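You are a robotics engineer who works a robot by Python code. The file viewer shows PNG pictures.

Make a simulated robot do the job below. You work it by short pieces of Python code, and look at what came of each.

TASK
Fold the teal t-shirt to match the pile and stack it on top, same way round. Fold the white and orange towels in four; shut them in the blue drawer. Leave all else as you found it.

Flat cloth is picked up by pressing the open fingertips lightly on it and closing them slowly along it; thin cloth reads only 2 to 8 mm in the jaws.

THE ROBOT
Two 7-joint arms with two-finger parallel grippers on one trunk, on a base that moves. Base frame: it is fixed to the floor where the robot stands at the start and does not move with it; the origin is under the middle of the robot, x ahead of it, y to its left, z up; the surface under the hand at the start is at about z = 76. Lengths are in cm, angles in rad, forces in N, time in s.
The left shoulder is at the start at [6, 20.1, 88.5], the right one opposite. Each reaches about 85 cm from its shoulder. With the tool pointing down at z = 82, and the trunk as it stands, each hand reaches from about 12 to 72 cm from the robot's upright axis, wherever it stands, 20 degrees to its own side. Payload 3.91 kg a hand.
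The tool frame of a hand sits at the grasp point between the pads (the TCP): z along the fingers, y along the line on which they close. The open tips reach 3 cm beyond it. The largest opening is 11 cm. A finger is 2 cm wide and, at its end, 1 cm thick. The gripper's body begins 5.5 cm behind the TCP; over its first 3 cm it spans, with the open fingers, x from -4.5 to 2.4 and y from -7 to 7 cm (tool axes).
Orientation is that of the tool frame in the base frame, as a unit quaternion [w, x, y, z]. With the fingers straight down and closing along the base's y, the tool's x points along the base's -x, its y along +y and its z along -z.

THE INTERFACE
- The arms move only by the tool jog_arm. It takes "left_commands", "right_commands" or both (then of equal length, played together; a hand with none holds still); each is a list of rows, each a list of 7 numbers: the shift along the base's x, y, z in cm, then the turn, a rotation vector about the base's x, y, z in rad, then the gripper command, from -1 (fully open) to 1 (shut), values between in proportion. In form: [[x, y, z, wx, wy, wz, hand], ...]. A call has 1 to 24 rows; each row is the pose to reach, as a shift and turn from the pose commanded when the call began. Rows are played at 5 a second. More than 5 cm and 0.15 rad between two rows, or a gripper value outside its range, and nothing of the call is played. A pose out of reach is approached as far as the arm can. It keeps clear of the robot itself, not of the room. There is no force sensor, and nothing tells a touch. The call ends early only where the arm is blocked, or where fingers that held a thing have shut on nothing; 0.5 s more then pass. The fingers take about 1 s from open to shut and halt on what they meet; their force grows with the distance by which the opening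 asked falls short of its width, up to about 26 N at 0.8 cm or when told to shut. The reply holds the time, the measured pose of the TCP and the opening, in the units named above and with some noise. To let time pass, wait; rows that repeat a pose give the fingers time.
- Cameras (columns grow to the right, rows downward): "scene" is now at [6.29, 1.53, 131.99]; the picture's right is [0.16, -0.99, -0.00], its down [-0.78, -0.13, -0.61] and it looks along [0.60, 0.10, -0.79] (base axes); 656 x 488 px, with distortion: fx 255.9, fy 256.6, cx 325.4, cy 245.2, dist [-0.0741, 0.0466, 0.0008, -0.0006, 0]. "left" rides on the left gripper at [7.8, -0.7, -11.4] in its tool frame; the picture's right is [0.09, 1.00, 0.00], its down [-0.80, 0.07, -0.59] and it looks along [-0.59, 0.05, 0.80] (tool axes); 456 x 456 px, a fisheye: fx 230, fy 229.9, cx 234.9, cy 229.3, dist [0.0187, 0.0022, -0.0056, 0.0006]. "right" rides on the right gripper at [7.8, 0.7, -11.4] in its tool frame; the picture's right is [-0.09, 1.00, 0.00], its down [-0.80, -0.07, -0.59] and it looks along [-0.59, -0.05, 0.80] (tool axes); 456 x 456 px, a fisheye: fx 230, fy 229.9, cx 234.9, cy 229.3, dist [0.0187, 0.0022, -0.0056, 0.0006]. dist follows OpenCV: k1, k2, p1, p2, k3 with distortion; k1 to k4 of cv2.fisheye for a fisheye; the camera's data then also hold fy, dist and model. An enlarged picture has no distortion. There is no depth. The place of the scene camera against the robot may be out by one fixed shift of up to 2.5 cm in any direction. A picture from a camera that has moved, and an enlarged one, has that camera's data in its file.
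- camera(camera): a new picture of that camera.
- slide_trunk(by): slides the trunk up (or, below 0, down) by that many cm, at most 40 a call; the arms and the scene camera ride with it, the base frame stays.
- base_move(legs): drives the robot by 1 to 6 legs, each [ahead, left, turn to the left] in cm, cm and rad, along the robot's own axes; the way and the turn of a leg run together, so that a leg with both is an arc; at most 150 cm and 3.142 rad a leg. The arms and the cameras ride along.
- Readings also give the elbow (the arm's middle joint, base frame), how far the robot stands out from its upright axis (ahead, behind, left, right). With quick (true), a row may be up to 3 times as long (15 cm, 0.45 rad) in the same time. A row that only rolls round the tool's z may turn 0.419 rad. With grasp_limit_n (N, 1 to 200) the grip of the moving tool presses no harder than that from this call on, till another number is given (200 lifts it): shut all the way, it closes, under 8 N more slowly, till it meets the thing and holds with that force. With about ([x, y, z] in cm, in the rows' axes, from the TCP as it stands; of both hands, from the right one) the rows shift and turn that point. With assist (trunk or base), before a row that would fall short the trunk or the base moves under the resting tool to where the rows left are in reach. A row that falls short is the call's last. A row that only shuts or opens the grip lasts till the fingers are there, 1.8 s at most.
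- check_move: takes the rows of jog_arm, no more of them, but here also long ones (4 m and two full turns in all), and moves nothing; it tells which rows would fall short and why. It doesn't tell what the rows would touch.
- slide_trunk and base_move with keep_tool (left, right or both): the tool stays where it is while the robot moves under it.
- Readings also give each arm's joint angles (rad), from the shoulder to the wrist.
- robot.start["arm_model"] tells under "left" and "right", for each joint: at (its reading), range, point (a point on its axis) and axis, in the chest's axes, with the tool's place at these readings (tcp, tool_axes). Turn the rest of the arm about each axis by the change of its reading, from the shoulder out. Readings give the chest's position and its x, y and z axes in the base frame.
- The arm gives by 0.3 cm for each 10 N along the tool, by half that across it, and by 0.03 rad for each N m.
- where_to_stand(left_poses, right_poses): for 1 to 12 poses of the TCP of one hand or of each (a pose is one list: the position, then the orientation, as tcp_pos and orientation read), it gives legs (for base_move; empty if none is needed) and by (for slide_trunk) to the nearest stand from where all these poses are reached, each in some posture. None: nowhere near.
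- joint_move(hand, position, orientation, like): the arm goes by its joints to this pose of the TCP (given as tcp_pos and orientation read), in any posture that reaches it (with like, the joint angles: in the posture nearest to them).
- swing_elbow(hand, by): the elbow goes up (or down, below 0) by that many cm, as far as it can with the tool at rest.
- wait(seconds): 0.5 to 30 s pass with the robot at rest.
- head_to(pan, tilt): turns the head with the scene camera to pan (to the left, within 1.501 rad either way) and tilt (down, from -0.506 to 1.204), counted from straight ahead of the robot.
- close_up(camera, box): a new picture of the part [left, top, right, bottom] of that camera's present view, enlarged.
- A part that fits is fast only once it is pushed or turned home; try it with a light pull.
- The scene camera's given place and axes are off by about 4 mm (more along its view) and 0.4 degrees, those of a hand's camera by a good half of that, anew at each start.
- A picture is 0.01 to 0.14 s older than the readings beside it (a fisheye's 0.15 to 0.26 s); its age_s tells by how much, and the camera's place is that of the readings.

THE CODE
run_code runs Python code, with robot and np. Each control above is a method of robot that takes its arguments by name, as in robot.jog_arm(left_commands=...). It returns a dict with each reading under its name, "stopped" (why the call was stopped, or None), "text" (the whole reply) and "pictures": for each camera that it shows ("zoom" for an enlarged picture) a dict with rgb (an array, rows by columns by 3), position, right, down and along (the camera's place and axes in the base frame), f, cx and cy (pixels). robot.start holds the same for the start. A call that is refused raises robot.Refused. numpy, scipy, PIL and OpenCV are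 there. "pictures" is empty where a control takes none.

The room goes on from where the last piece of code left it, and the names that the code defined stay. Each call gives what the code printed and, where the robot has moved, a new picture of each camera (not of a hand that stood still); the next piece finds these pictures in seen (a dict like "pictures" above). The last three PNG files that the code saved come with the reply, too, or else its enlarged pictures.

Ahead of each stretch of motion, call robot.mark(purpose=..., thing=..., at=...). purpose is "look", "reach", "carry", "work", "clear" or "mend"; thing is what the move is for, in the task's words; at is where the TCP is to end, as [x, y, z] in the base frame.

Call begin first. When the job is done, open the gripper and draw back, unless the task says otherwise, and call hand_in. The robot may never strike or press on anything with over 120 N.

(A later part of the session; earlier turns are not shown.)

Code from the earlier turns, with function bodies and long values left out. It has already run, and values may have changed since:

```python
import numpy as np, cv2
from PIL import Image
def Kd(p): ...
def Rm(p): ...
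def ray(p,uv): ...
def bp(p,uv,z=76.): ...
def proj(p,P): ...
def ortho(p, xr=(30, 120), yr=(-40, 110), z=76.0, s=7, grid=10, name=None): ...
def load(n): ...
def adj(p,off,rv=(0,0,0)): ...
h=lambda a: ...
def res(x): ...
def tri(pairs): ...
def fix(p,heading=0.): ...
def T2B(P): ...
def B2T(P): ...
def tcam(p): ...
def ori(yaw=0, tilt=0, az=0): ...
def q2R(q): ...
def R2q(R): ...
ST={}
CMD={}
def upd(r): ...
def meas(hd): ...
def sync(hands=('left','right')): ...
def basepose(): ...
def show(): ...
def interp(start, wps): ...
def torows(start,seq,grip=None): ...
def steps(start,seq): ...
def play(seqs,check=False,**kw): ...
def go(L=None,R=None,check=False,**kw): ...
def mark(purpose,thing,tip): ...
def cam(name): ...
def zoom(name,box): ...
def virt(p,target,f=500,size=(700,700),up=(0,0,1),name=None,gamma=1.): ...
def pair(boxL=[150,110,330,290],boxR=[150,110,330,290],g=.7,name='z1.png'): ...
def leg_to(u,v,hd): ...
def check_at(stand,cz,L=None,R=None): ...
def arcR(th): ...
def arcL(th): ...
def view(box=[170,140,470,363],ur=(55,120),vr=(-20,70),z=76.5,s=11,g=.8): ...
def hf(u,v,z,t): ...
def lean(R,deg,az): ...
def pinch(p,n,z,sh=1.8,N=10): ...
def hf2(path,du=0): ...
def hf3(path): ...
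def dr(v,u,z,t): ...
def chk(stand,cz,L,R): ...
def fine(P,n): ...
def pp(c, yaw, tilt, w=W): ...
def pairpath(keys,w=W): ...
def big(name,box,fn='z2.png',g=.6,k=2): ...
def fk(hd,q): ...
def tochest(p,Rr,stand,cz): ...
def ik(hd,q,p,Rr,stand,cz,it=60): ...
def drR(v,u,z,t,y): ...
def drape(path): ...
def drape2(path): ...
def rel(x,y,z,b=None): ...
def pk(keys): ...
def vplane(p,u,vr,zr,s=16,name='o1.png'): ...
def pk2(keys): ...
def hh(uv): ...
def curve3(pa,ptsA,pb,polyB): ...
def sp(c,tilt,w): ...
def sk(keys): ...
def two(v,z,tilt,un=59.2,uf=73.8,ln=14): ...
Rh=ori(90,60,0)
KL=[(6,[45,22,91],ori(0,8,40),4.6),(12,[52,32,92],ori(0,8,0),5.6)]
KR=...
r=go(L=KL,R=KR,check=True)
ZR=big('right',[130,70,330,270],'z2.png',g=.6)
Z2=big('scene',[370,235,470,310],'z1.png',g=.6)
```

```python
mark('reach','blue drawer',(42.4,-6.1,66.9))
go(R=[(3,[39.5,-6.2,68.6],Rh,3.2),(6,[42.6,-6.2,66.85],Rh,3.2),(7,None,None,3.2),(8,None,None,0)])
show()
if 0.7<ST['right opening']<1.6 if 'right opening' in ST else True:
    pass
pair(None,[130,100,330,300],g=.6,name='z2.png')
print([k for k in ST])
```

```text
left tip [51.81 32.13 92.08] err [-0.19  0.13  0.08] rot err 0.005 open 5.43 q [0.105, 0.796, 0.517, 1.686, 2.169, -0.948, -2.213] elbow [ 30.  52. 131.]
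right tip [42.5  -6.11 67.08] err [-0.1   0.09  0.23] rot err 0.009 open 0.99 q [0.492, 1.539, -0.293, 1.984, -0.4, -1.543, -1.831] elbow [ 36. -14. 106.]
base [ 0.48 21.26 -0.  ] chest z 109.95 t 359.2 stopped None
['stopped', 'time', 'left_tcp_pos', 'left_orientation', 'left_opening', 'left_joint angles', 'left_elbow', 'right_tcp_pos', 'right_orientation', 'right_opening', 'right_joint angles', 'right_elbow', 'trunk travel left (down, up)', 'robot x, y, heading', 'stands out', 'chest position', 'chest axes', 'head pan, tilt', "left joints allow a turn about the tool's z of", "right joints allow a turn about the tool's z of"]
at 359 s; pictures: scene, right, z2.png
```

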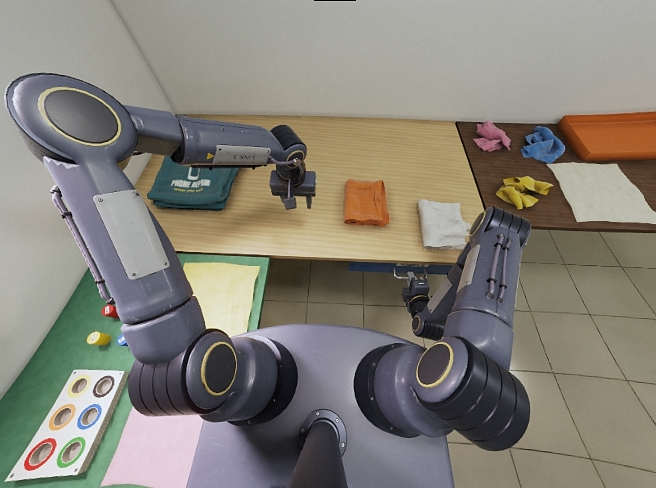

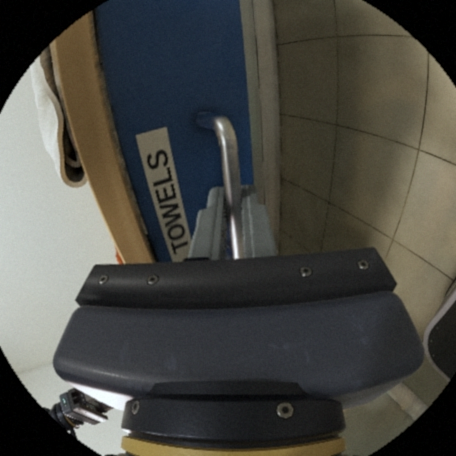

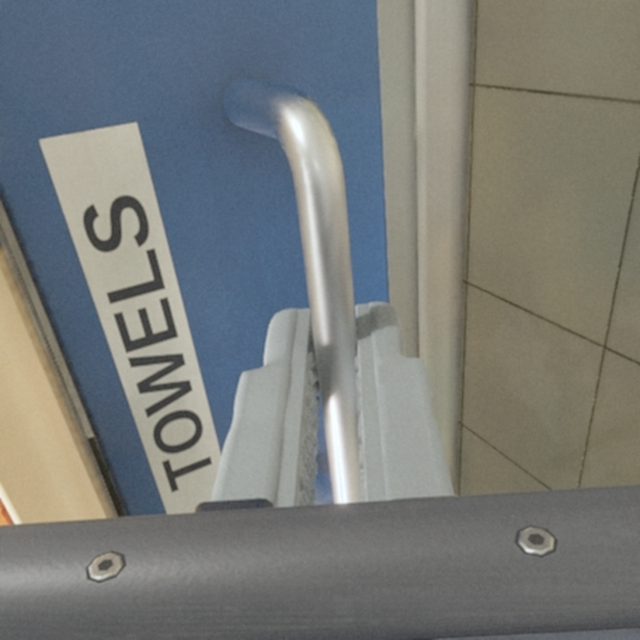

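```python
mark('work','blue drawer',(22.5,-6.1,67))
KR=[(4,[40,-6.15,67.0],None,0),(16,[22.5,-6.15,67.0],None,0)]
r=go(R=KR,check=True)
if 'every row' in r['text']:
    go(R=KR); show()
    Z2=big('scene',[320,225,520,375],'z1.png',g=.6)
```

```text
right rows 16 max step 2.01 0.000
every row is in reach
left tip [51.81 32.11 92.12] err [-0.19  0.11  0.12] rot err 0.006 open 5.43 q [0.105, 0.796, 0.517, 1.686, 2.171, -0.948, -2.215] elbow [ 30.  52. 131.]
right tip [22.64 -6.18 67.09] err [ 0.14 -0.03  0.09] rot err 0.006 open 0.99 q [1.127, 1.712, -0.442, 2.103, -0.991, -1.831, -2.262] elbow [ 21. -25.  95.]
base [ 0.48 21.26 -0.  ] chest z 109.96 t 362.9 stopped None
at 363 s; pictures: scene, right, z1.png
```

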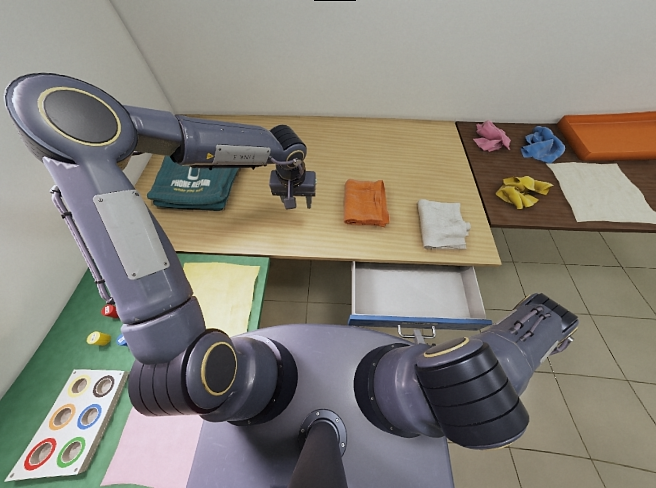

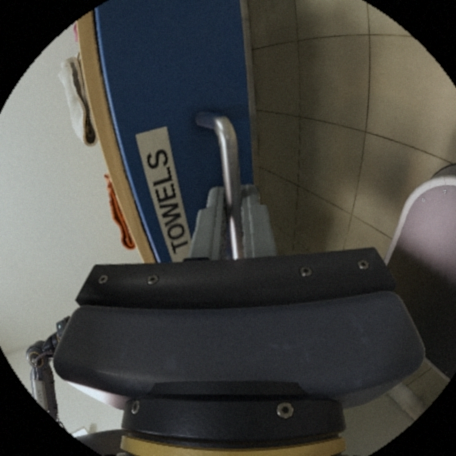

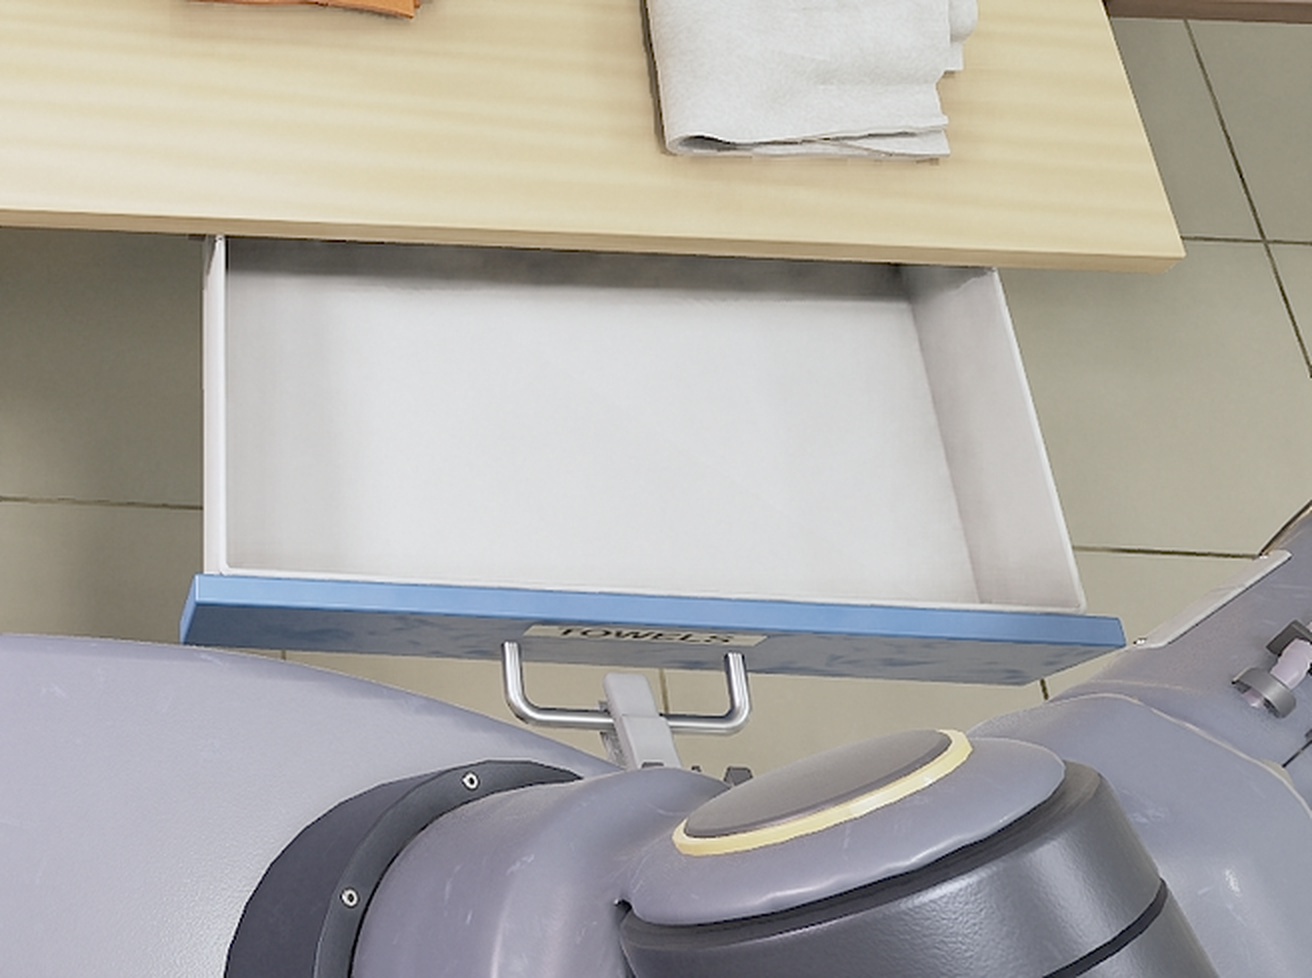

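```python
mark('work','blue drawer',(15,-6.1,67))
print(chk(basepose(),109.9,None,[([u,-6.15,67],Rh) for u in (20,17.5,15,12)]))
for u in (20,17.5,15):
    r=go(R=[(3,[u,-6.15,67.0],None,0)])
    tip=B2T(np.array(ST['right_tcp_pos']))+CMD['right'][1].apply([0,0,3])
    print(u,tip.round(2),ST['right_opening'],r['stopped'])
    if r['stopped'] or tip[0]-u>0.55: break
show()
Z2=big('scene',[320,225,520,375],'z1.png',g=.6)
```

```text
OK
20 [20.13 -6.18 67.09] 0.99 None
17.5 [17.64 -6.19 67.09] 0.99 None
15 [15.48 -6.2  67.09] 0.99 None
left tip [51.85 32.1  92.08] err [-0.15  0.1   0.08] rot err 0.006 open 5.43 q [0.105, 0.796, 0.517, 1.684, 2.173, -0.949, -2.217] elbow [ 30.  52. 131.]
right tip [15.49 -6.21 67.1 ] err [ 0.49 -0.06  0.1 ] rot err 0.007 open 0.99 q [1.506, 1.667, -0.469, 2.042, -1.325, -1.689, -2.4] elbow [  8. -29.  95.]
base [ 0.48 21.26 -0.  ] chest z 109.87 t 365.7 stopped None
at 366 s; pictures: scene, right, z1.png
```

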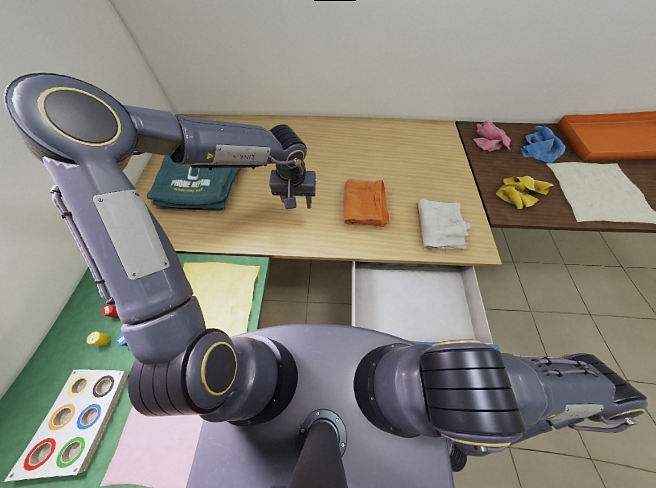

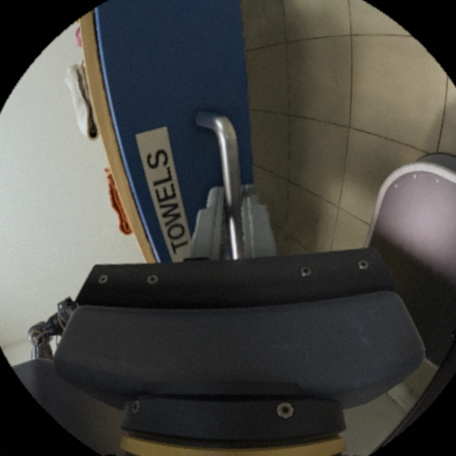

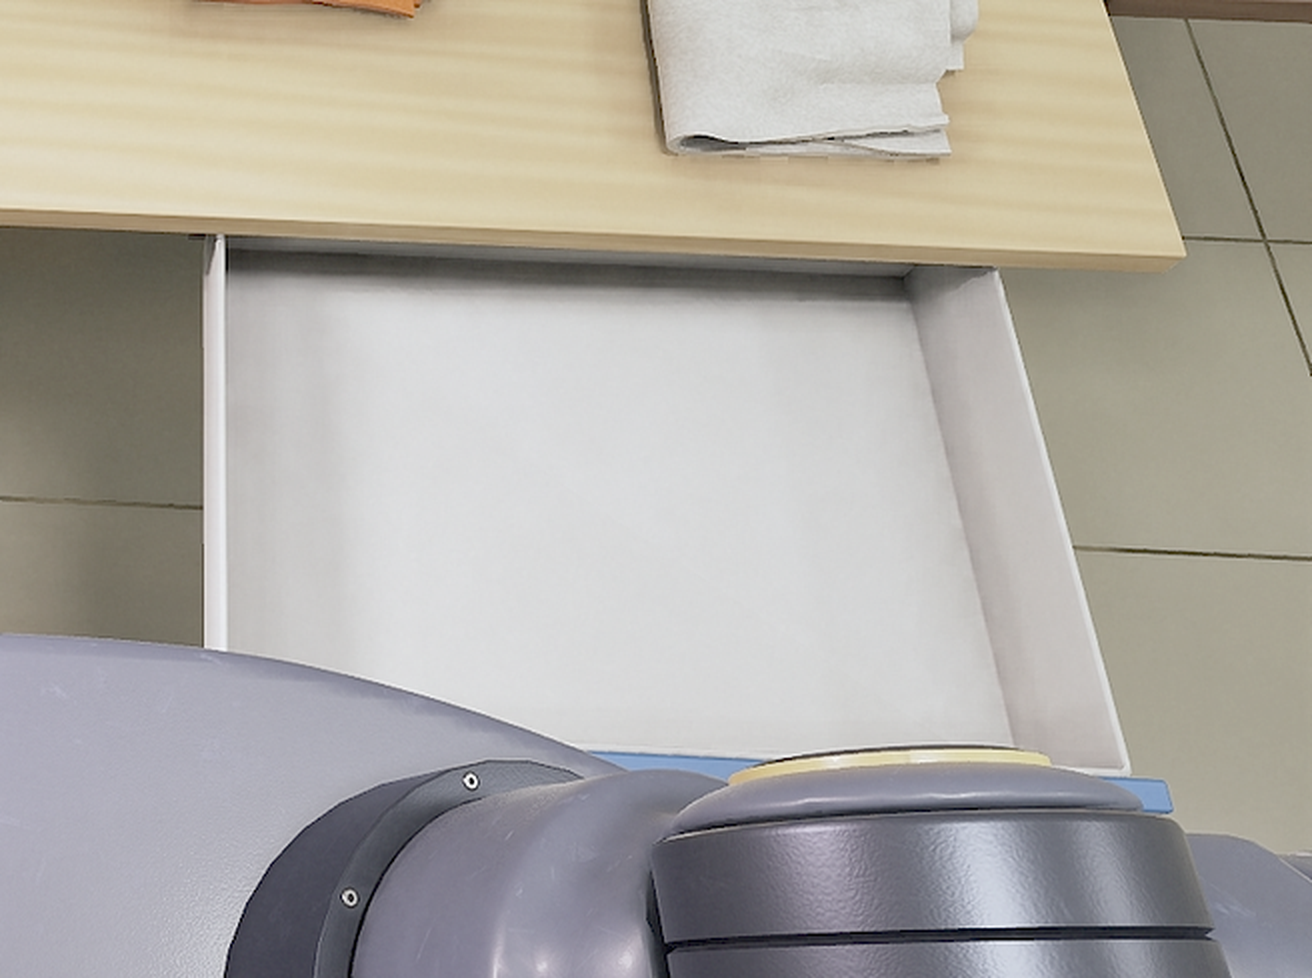

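```python
for z in (72,): print('rim',bp(Z2,[hh((226,240)),hh((227,640)),hh((993,270)),hh((1126,770)),hh((640,752))],z))
for z in (64.5,65.3): print('floor',z,bp(Z2,[hh((905,277)),hh((1012,742)),hh((230,251))],z))
ortho(zoom('scene',[400,185,490,265]),(44,72),(-30,-3),z=77.5,s=28,grid=5,name='o.png')
KR=[(1,[15.5,-6.15,67.0],None,0),(2,None,None,3.4),(6,[11,-6.5,69.6],Rh,3.4),(11,[11,-11,77],ori(80,45,0),4),(16,[22,-15,82],ori(55,28,0),5),(22,[40,-13,85],ori(25,12,0),5.6),(28,[57.5,-11,85],ori(0,3,-90),5.8)]
r=go(R=KR,check=True)
```

```text
rim [[ 44.22  13.64  72.  ]
 [ 23.14  13.77  72.  ]
 [ 44.43 -27.16  72.  ]
 [ 19.34 -27.19  72.  ]
 [ 19.04  -5.13  72.  ]]
floor 64.5 [[ 47.42 -26.59  64.5 ]
 [ 21.71 -26.48  64.5 ]
 [ 47.18  12.64  64.5 ]]
floor 65.3 [[ 47.03 -26.14  65.3 ]
 [ 21.57 -26.04  65.3 ]
 [ 46.79  12.72  65.3 ]]
right rows 28 max step 3.36 0.105
every row is in reach
at 366 s; pictures: scene, o.png
```

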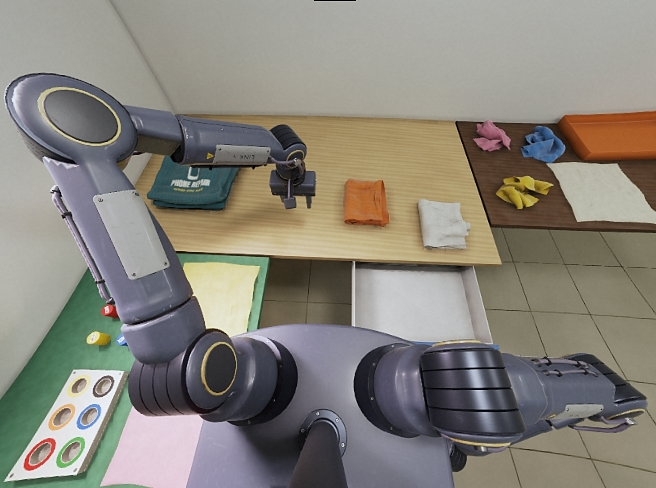

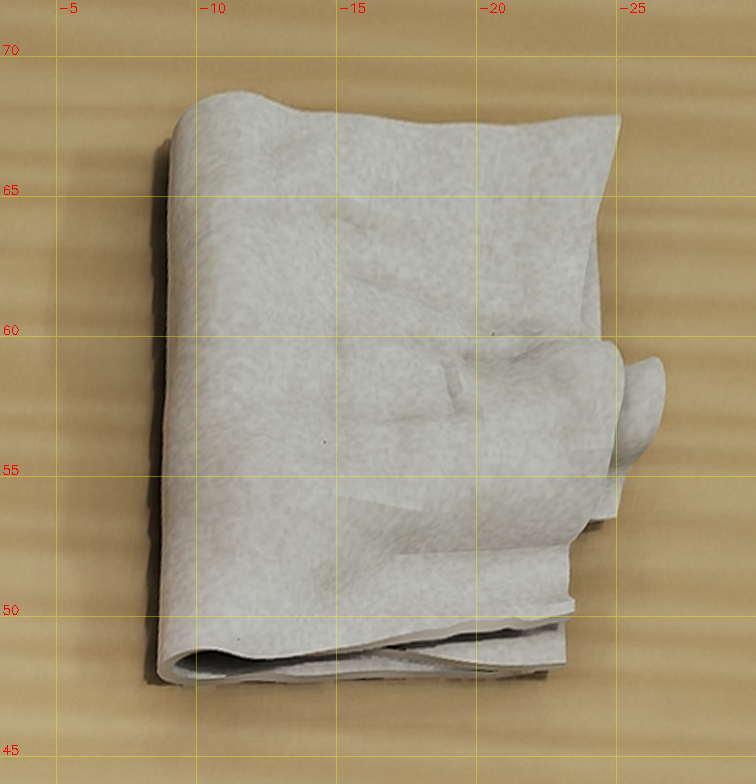

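```python
mark('clear','blue drawer',(11,-6.5,69.6))
go(R=KR[:3])
mark('reach','white towel',(58,-11.3,83))
KR2=[(5,[11,-11,77],ori(80,45,0),4),(10,[22,-15,82],ori(55,28,0),5),(16,[40,-13,85],ori(25,12,0),5.8),(22,[57.8,-11.3,84],ori(0,7,-90),6.2)]
go(R=KR2); show()
ortho(cam('right'),(44,72),(-30,-3),z=77.5,s=28,grid=5,name='o.png')
ZR=big('right',[90,20,330,260],'z2.png',g=1.0)
```

```text
left tip [51.78 32.15 92.12] err [-0.22  0.15  0.12] rot err 0.006 open 5.43 q [0.105, 0.794, 0.517, 1.689, 2.169, -0.948, -2.213] elbow [ 30.  52. 131.]
right tip [ 57.54 -11.11  84.1 ] err [-0.26  0.19  0.1 ] rot err 0.009 open 6.27 q [0.101, 0.941, -0.162, 1.286, -0.433, 0.876, 0.084] elbow [ 34.  -8. 128.]
base [ 0.48 21.26 -0.  ] chest z 109.94 t 372.8 stopped None
at 373 s; pictures: scene, right, o.png, z2.png
```

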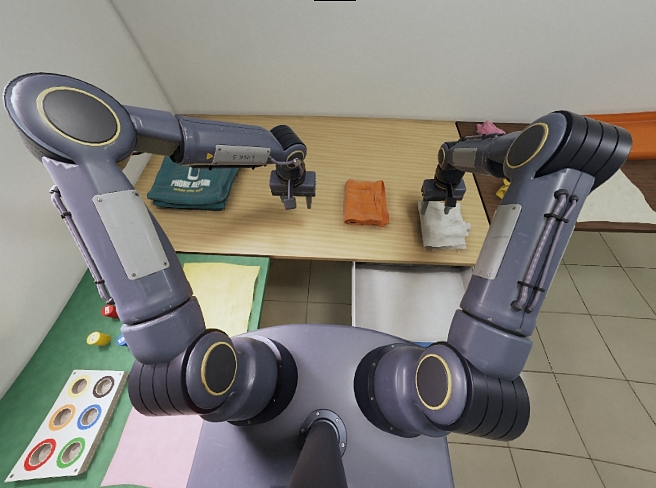

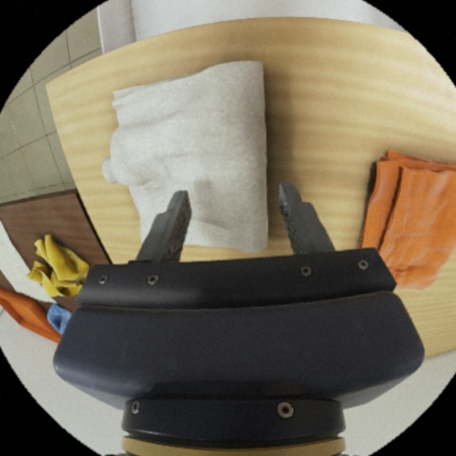

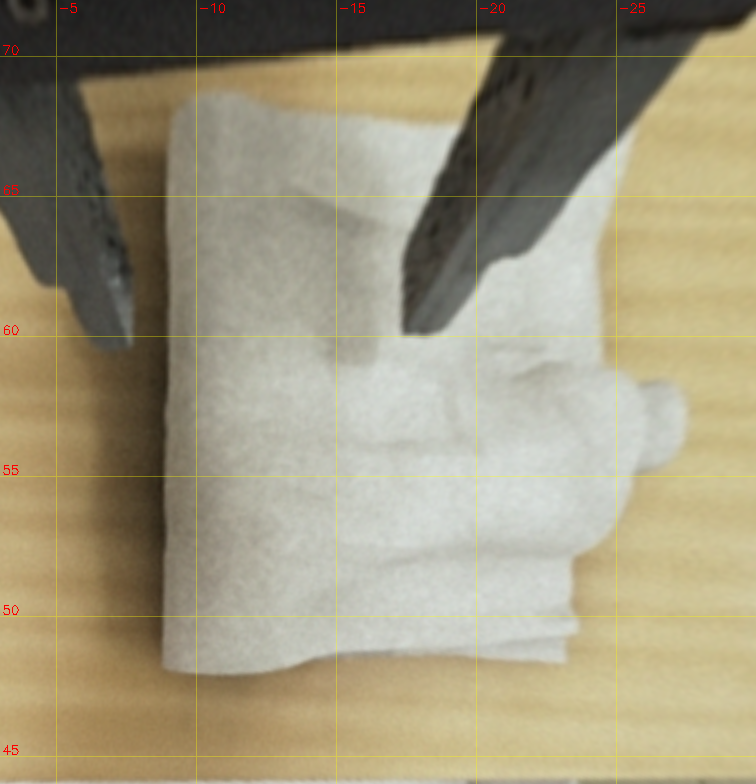

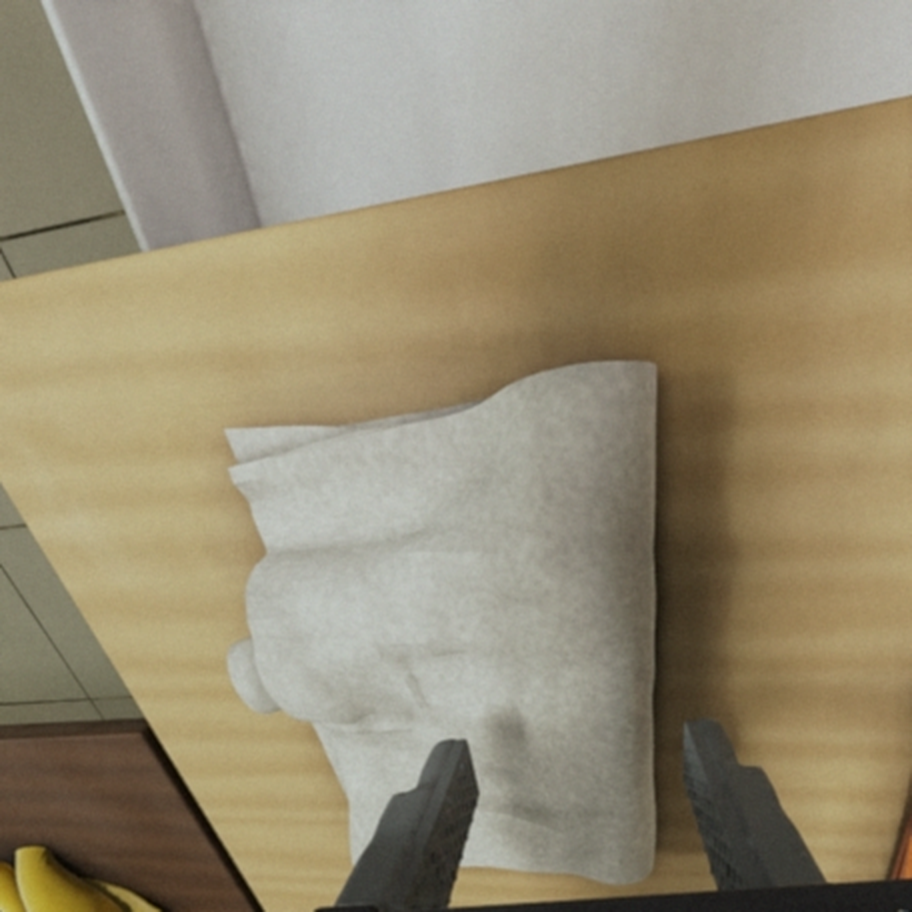

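```python
p=np.array([58.1,-11.45]); n=np.array([0,-1.])
mark('reach','white towel',(58.1,-11.45,76.4))
go(R=[(3,[*p,79],None,None),(6,[*p,76.4],None,None)]); show()
pair(None,[130,100,330,300],g=1.0,name='z2.png')
```

```text
left tip [51.77 32.2  92.11] err [-0.23  0.2   0.11] rot err 0.005 open 5.43 q [0.105, 0.794, 0.517, 1.688, 2.169, -0.948, -2.213] elbow [ 30.  52. 131.]
right tip [ 57.94 -11.32  76.79] err [-0.16  0.13  0.39] rot err 0.004 open 6.27 q [0.145, 1.103, -0.178, 1.222, -0.442, 0.766, 0.098] elbow [ 36.  -8. 123.]
base [ 0.48 21.26 -0.  ] chest z 109.96 t 374.4 stopped None
at 374 s; pictures: scene, right, z2.png
```

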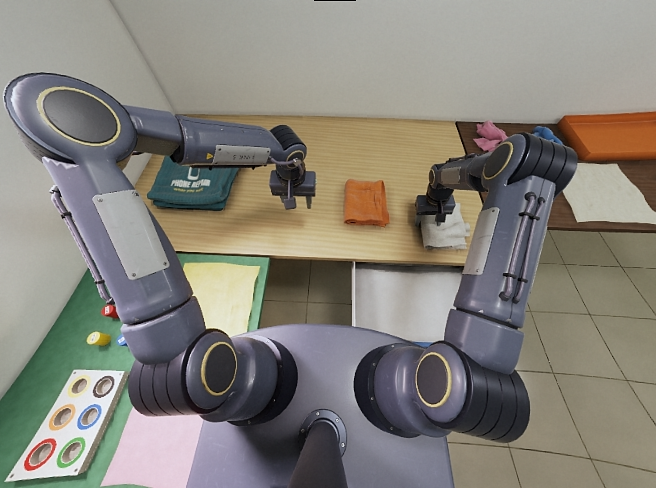

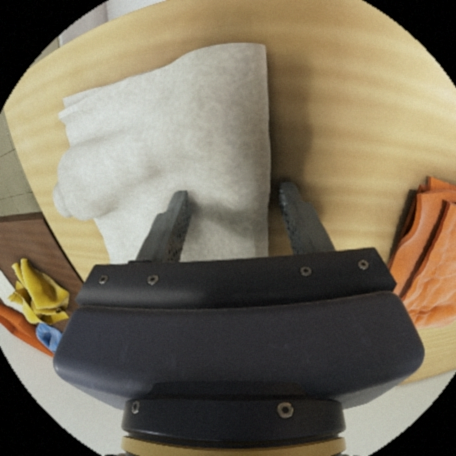

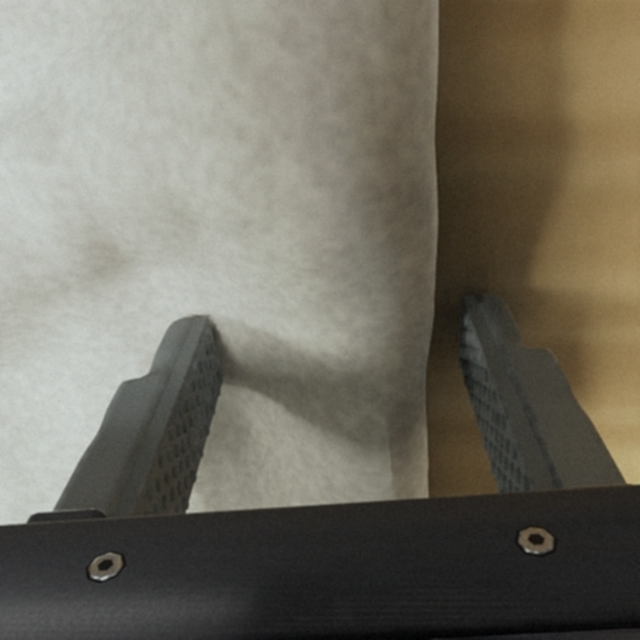

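```python
mark('carry','white towel',(57,-20,91))
KR=[(10,[*(p+n*2.0),76.3],None,2.2),(12,[*(p+n*2.3),76.3],None,1.0),(13,None,None,0),(14,None,None,0),(18,[58,-16.5,82],ori(0,3,-90),0),(23,[57,-20,91],ori(0),0)]
go(R=KR); show()
ZR=big('right',[110,50,350,290],'z2.png',g=1.0)
Z2=big('scene',[405,160,505,250],'z1.png',g=1.0)
```

```text
left tip [51.79 32.14 92.11] err [-0.21  0.14  0.11] rot err 0.005 open 5.43 q [0.105, 0.794, 0.517, 1.688, 2.171, -0.948, -2.213] elbow [ 30.  52. 131.]
right tip [ 56.73 -19.94  91.13] err [-0.27  0.06  0.13] rot err 0.008 open 1.5 q [0.323, 0.813, -0.054, 1.129, -0.325, 1.1, -0.227] elbow [ 30. -14. 129.]
base [ 0.48 21.26 -0.  ] chest z 109.94 t 379.3 stopped None
at 380 s; pictures: scene, right, z2.png, z1.png
```

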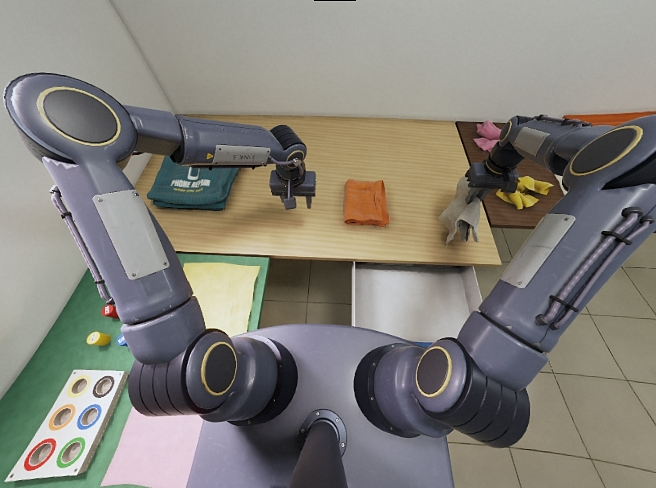

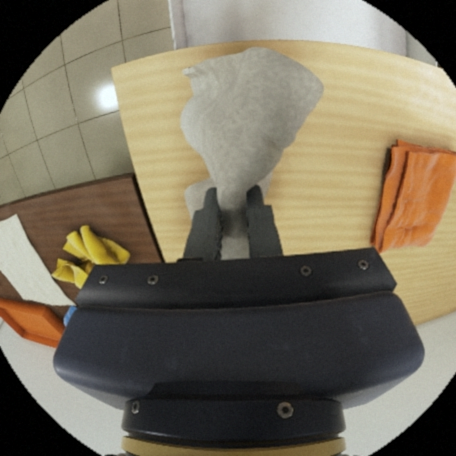

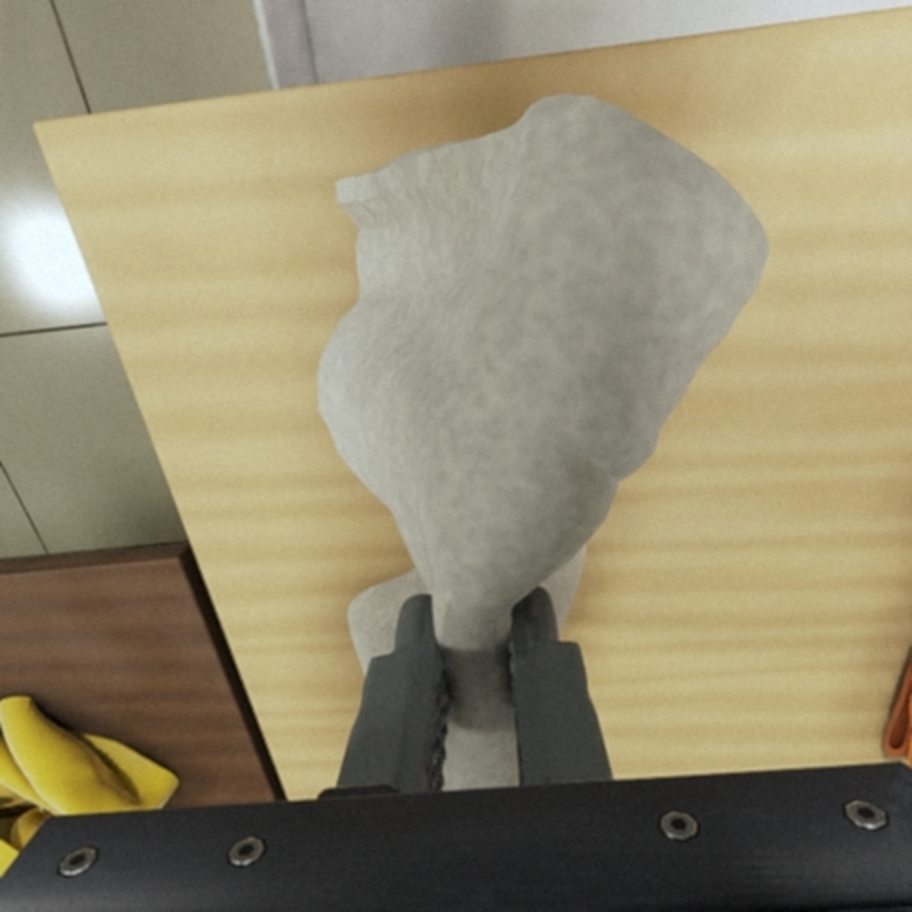

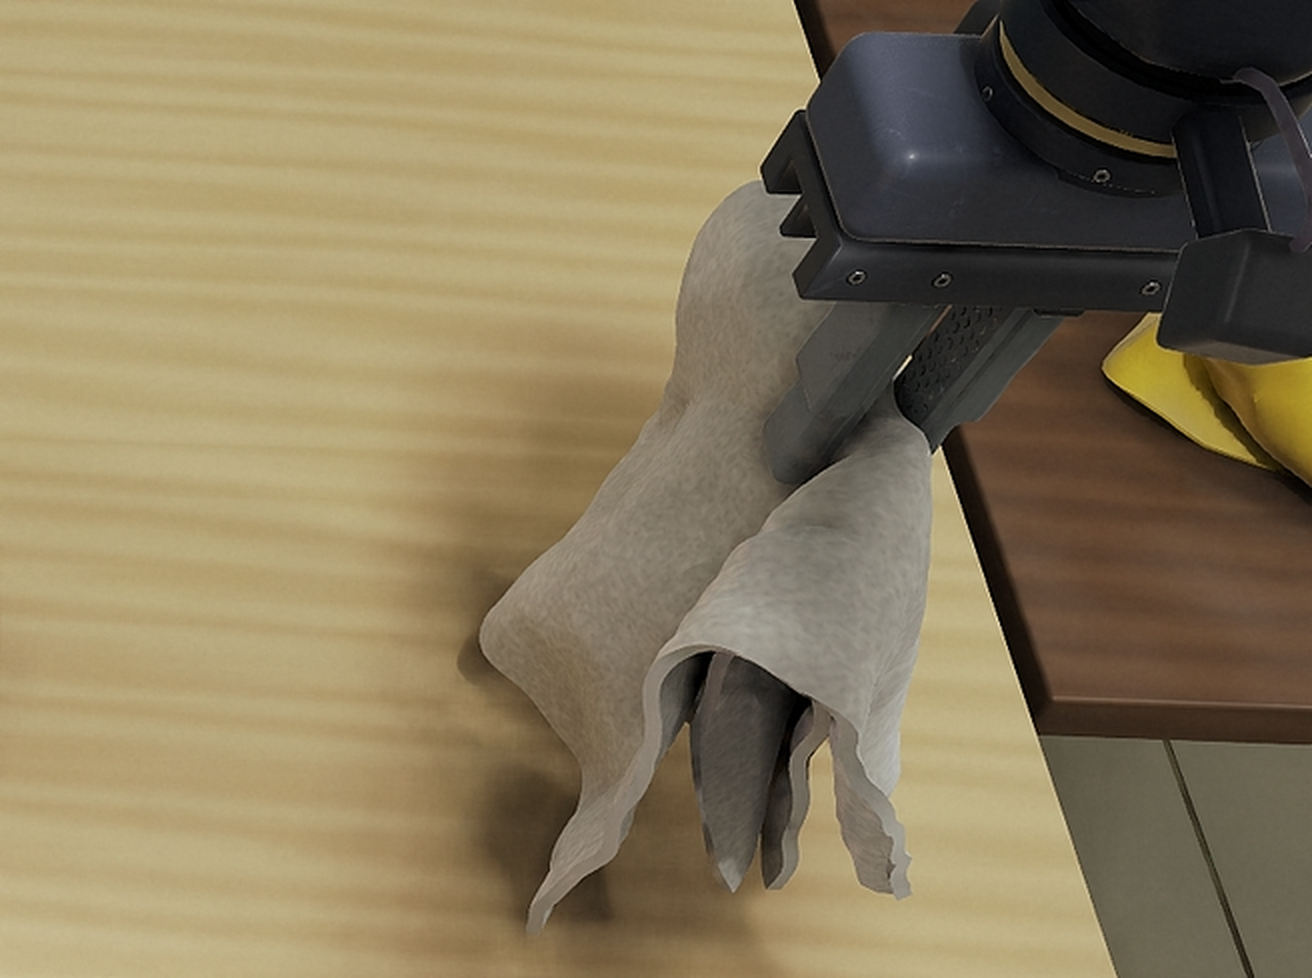

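```python
KR=[(5,[48,-17,92.5],ori(0),0),(13,[31.7,-13,89],ori(0),0)]
r=go(R=KR+[(17,[31.7,-12,79],ori(0),0),(21,[31.7,-4,76],ori(0,10,-90),0),(28,[31.7,7,67.5],ori(0,15,-90),0),(31,[31.7,8.5,78],ori(0,10,-90),0)],check=True)
if 'every row' in r['text']:
    mark('carry','white towel',(31.7,7,67.5))
    go(R=KR); show()
    Rp=cam('right'); Image.fromarray(Rp['rgb']).resize((912,912),Image.LANCZOS).save('r.png')
    Z2=big('scene',[330,225,530,375],'z1.png',g=1.0)
```

```text
right rows 31 max step 4.93 0.044
every row is in reach
left tip [51.82 32.15 92.09] err [-0.18  0.15  0.09] rot err 0.005 open 5.43 q [0.105, 0.798, 0.517, 1.684, 2.171, -0.949, -2.215] elbow [ 31.  52. 131.]
right tip [ 31.43 -12.86  89.15] err [-0.27  0.14  0.15] rot err 0.008 open 1.5 q [0.297, 0.283, -0.192, 2.218, -0.511, 0.546, -0.051] elbow [ 15. -12. 140.]
base [ 0.48 21.26 -0.  ] chest z 109.94 t 384.2 stopped None
at 385 s; pictures: scene, right, r.png, z1.png
```

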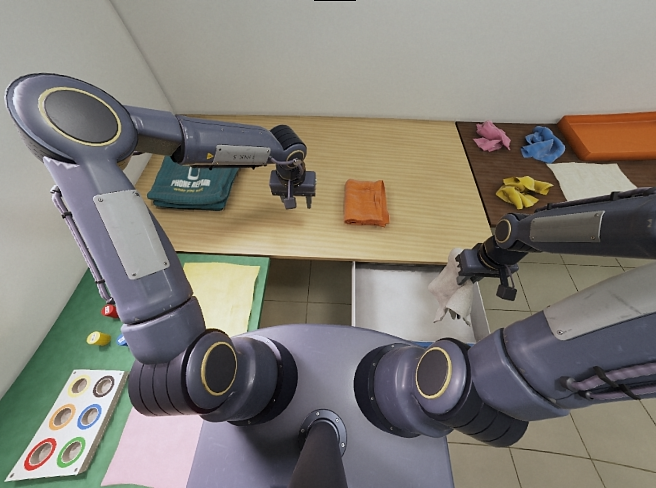

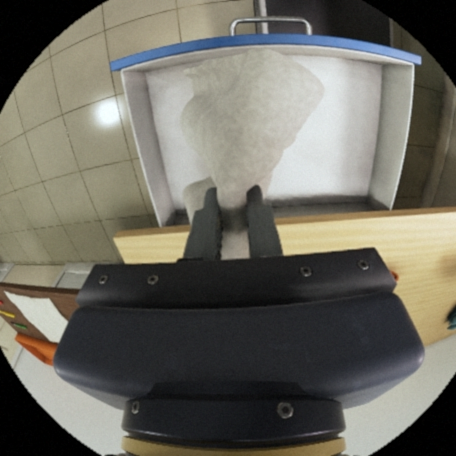

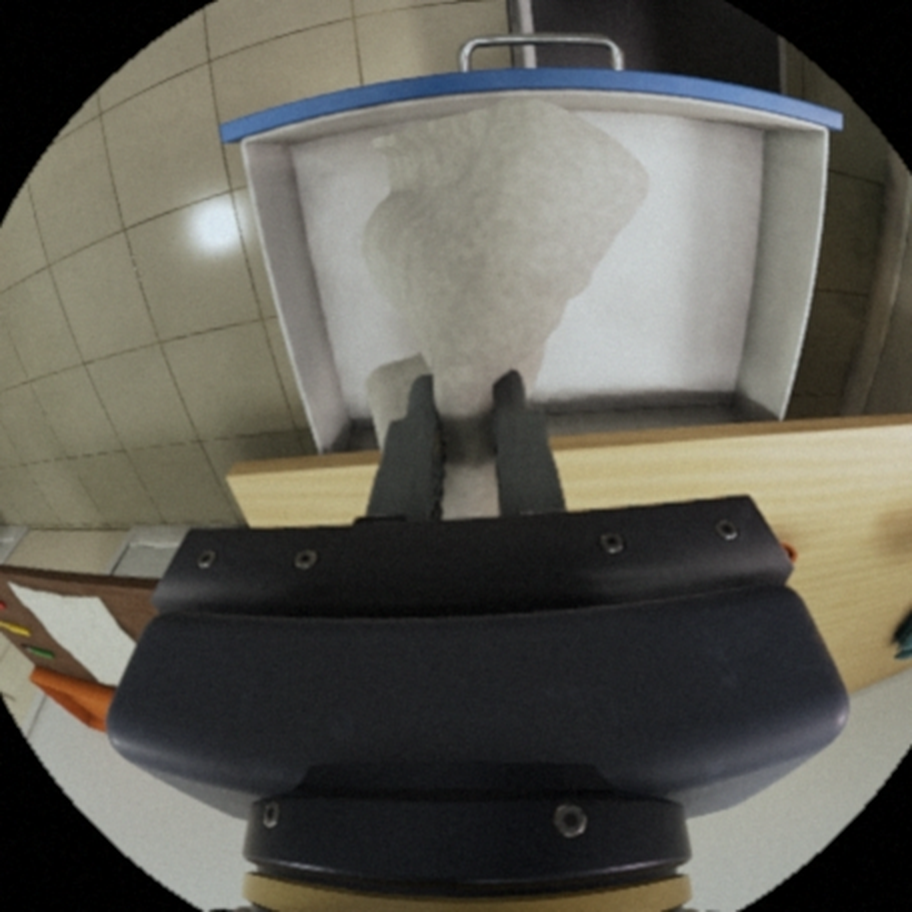

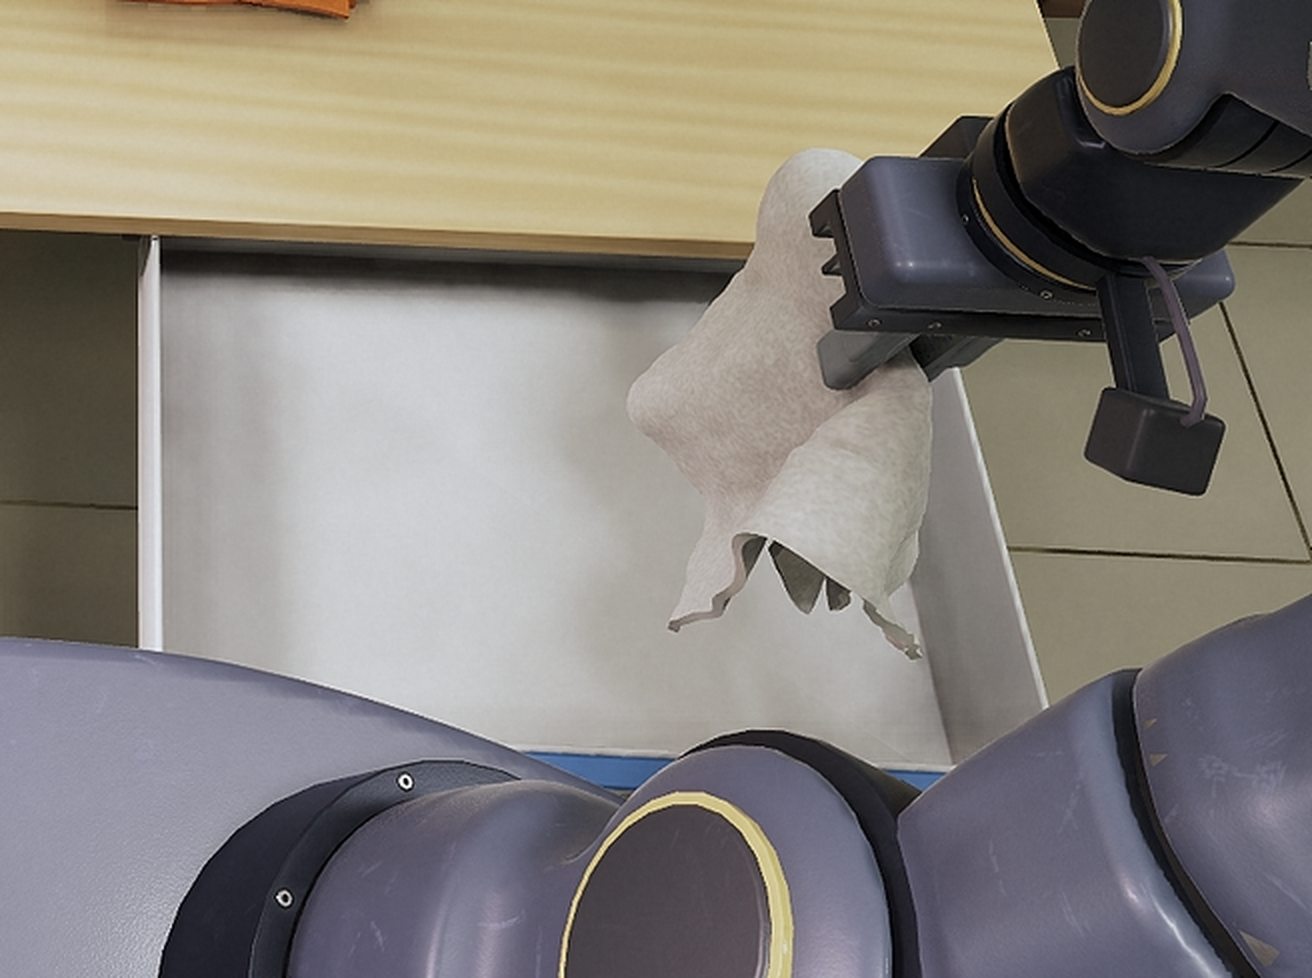

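```python
print('left rim inner');curve3(Rp,[(816,250),(800,340),(783,405)],Z2,[(159,240),(161,640)])
print('left floor back corner',tri([(Rp,hh((735,392))),(Z2,hh((162,251)))]))
print('right floor line');curve3(Rp,[(295,180),(303,240)],Z2,[(910,590),(950,760)])
print('right rim');curve3(Rp,[(255,200),(268,280),(290,370)],Z2,[(953,370),(1041,705)])
print('front inner top',bp(Rp,[hh((246,143)),hh((826,131))],72.2),'floor front',bp(Rp,[hh((289,143)),hh((764,129))],64.7))
print('top corner',tri([(Rp,hh((373,143))),(Z2,hh((918,657)))]))
```

```text
left rim inner
(816, 250) (array([28.7 , 13.89, 73.02]), [0.08, 0.08])
(800, 340) (array([36.24, 13.87, 73.04]), [0.04, 0.04])
(783, 405) (array([42.55, 13.84, 72.99]), [0.01, 0.01])
left floor back corner (array([45.74, 13.05, 66.05]), [0.66, 0.66])
right floor line
(295, 180) (array([ 22.48, -26.9 ,  63.69]), [0.02, 0.02])
(303, 240) (array([ 28.07, -27.71,  62.29]), [0.01, 0.01])
right rim
(255, 200) (array([ 23.49, -26.52,  73.01]), [0.03, 0.03])
(268, 280) (array([ 29.86, -28.78,  69.25]), [0.07, 0.07])
(290, 370) (array([ 38.25, -29.26,  68.57]), [0.02, 0.02])
front inner top [[ 19.3  -26.81  72.2 ]
 [ 19.04  14.57  72.2 ]] floor front [[ 19.26 -26.49  64.7 ]
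 [ 19.2   13.59  64.7 ]]
top corner (array([ 21.97, -16.52,  81.52]), [0.15, 0.15])
at 385 s; pictures: none, as the robot has not moved
```

```python
KR=[(4,[31.8,-15,80],ori(0),0),(7,[31.8,-12,76.3],ori(0,4,-90),0),(11,[31.8,-6,74.5],ori(0,10,-90),0),(15,[31.8,0,71.8],ori(0,15,-90),0),(19,[31.8,4.8,68.8],ori(0,15,-90),0),(22,[31.8,6.8,67.5],ori(0,15,-90),0)]
r=go(R=KR,check=True)
if 'every row' in r['text']:
    go(R=KR); show()
    Rp=cam('right'); Image.fromarray(Rp['rgb']).resize((912,912),Image.LANCZOS).save('r.png')
    Z2=big('scene',[320,235,460,345],'z1.png',g=1.0)
```

```text
right rows 22 max step 2.91 0.026
every row is in reach
left tip [51.81 32.25 92.08] err [-0.19  0.25  0.08] rot err 0.005 open 5.43 q [0.105, 0.796, 0.517, 1.686, 2.171, -0.948, -2.215] elbow [ 30.  52. 131.]
right tip [31.6   6.87 67.62] err [-0.2   0.07  0.12] rot err 0.005 open 1.47 q [-0.712, 1.477, -0.508, 2.051, -0.003, -0.01, 0.569] elbow [ 32.  21. 120.]
base [ 0.48 21.26 -0.  ] chest z 109.94 t 391.5 stopped None
at 392 s; pictures: scene, right, r.png, z1.png
```

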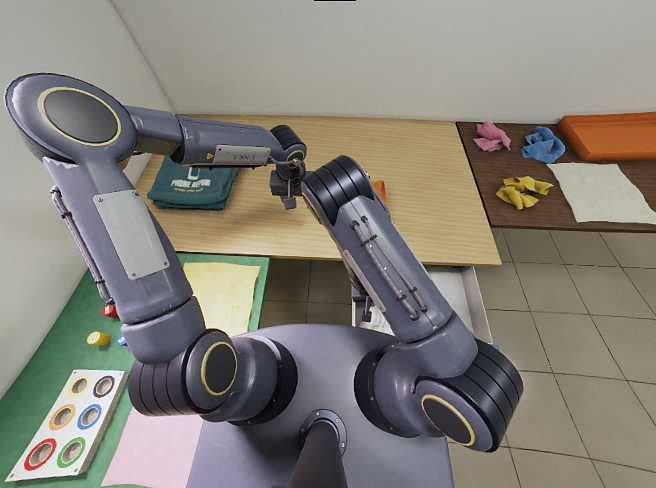

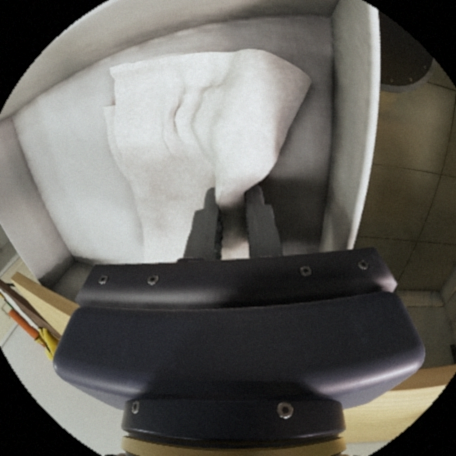

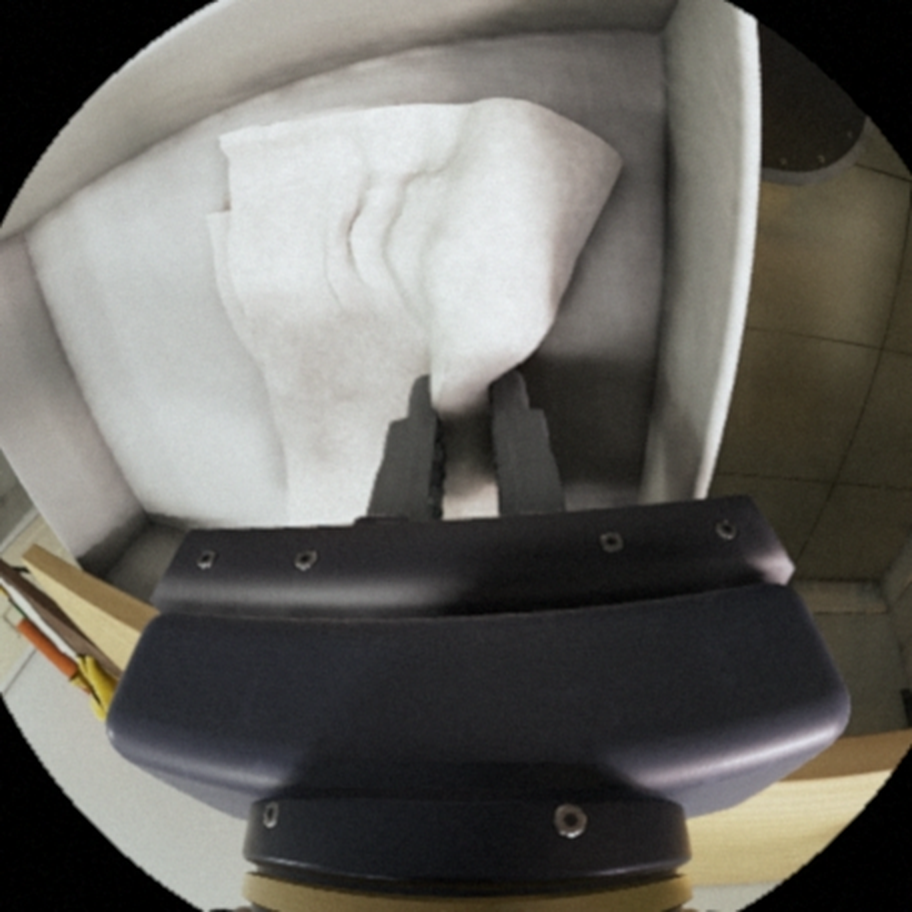

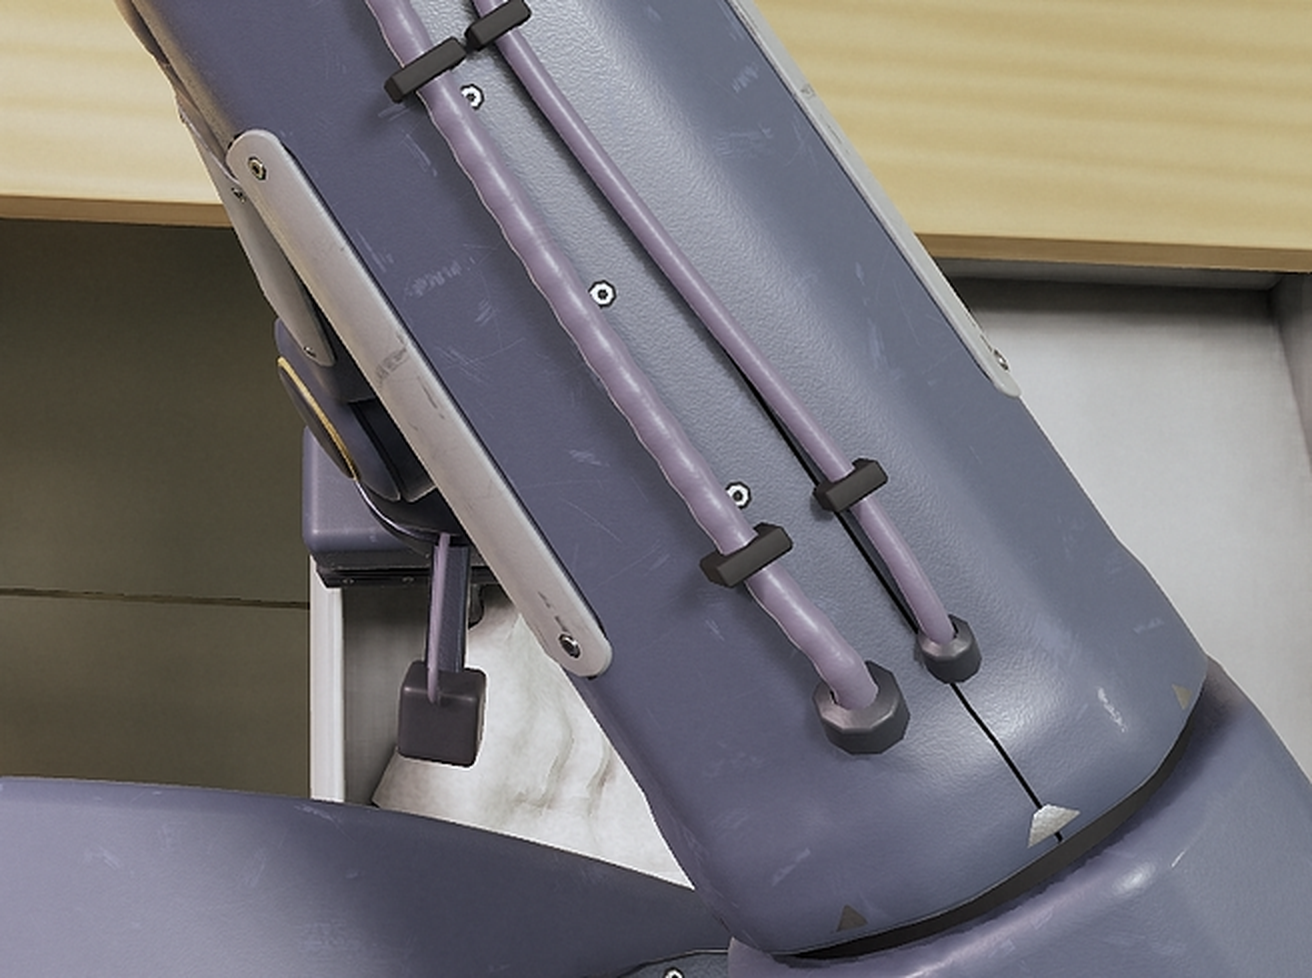

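```python
ortho(Rp,(17,48),(-28,16),z=65.6,s=22,grid=5,name='o.png')
ZR=big('right',[80,30,240,190],'z2.png',g=1.8)
```

```text
at 392 s; pictures: o.png, z2.png
```

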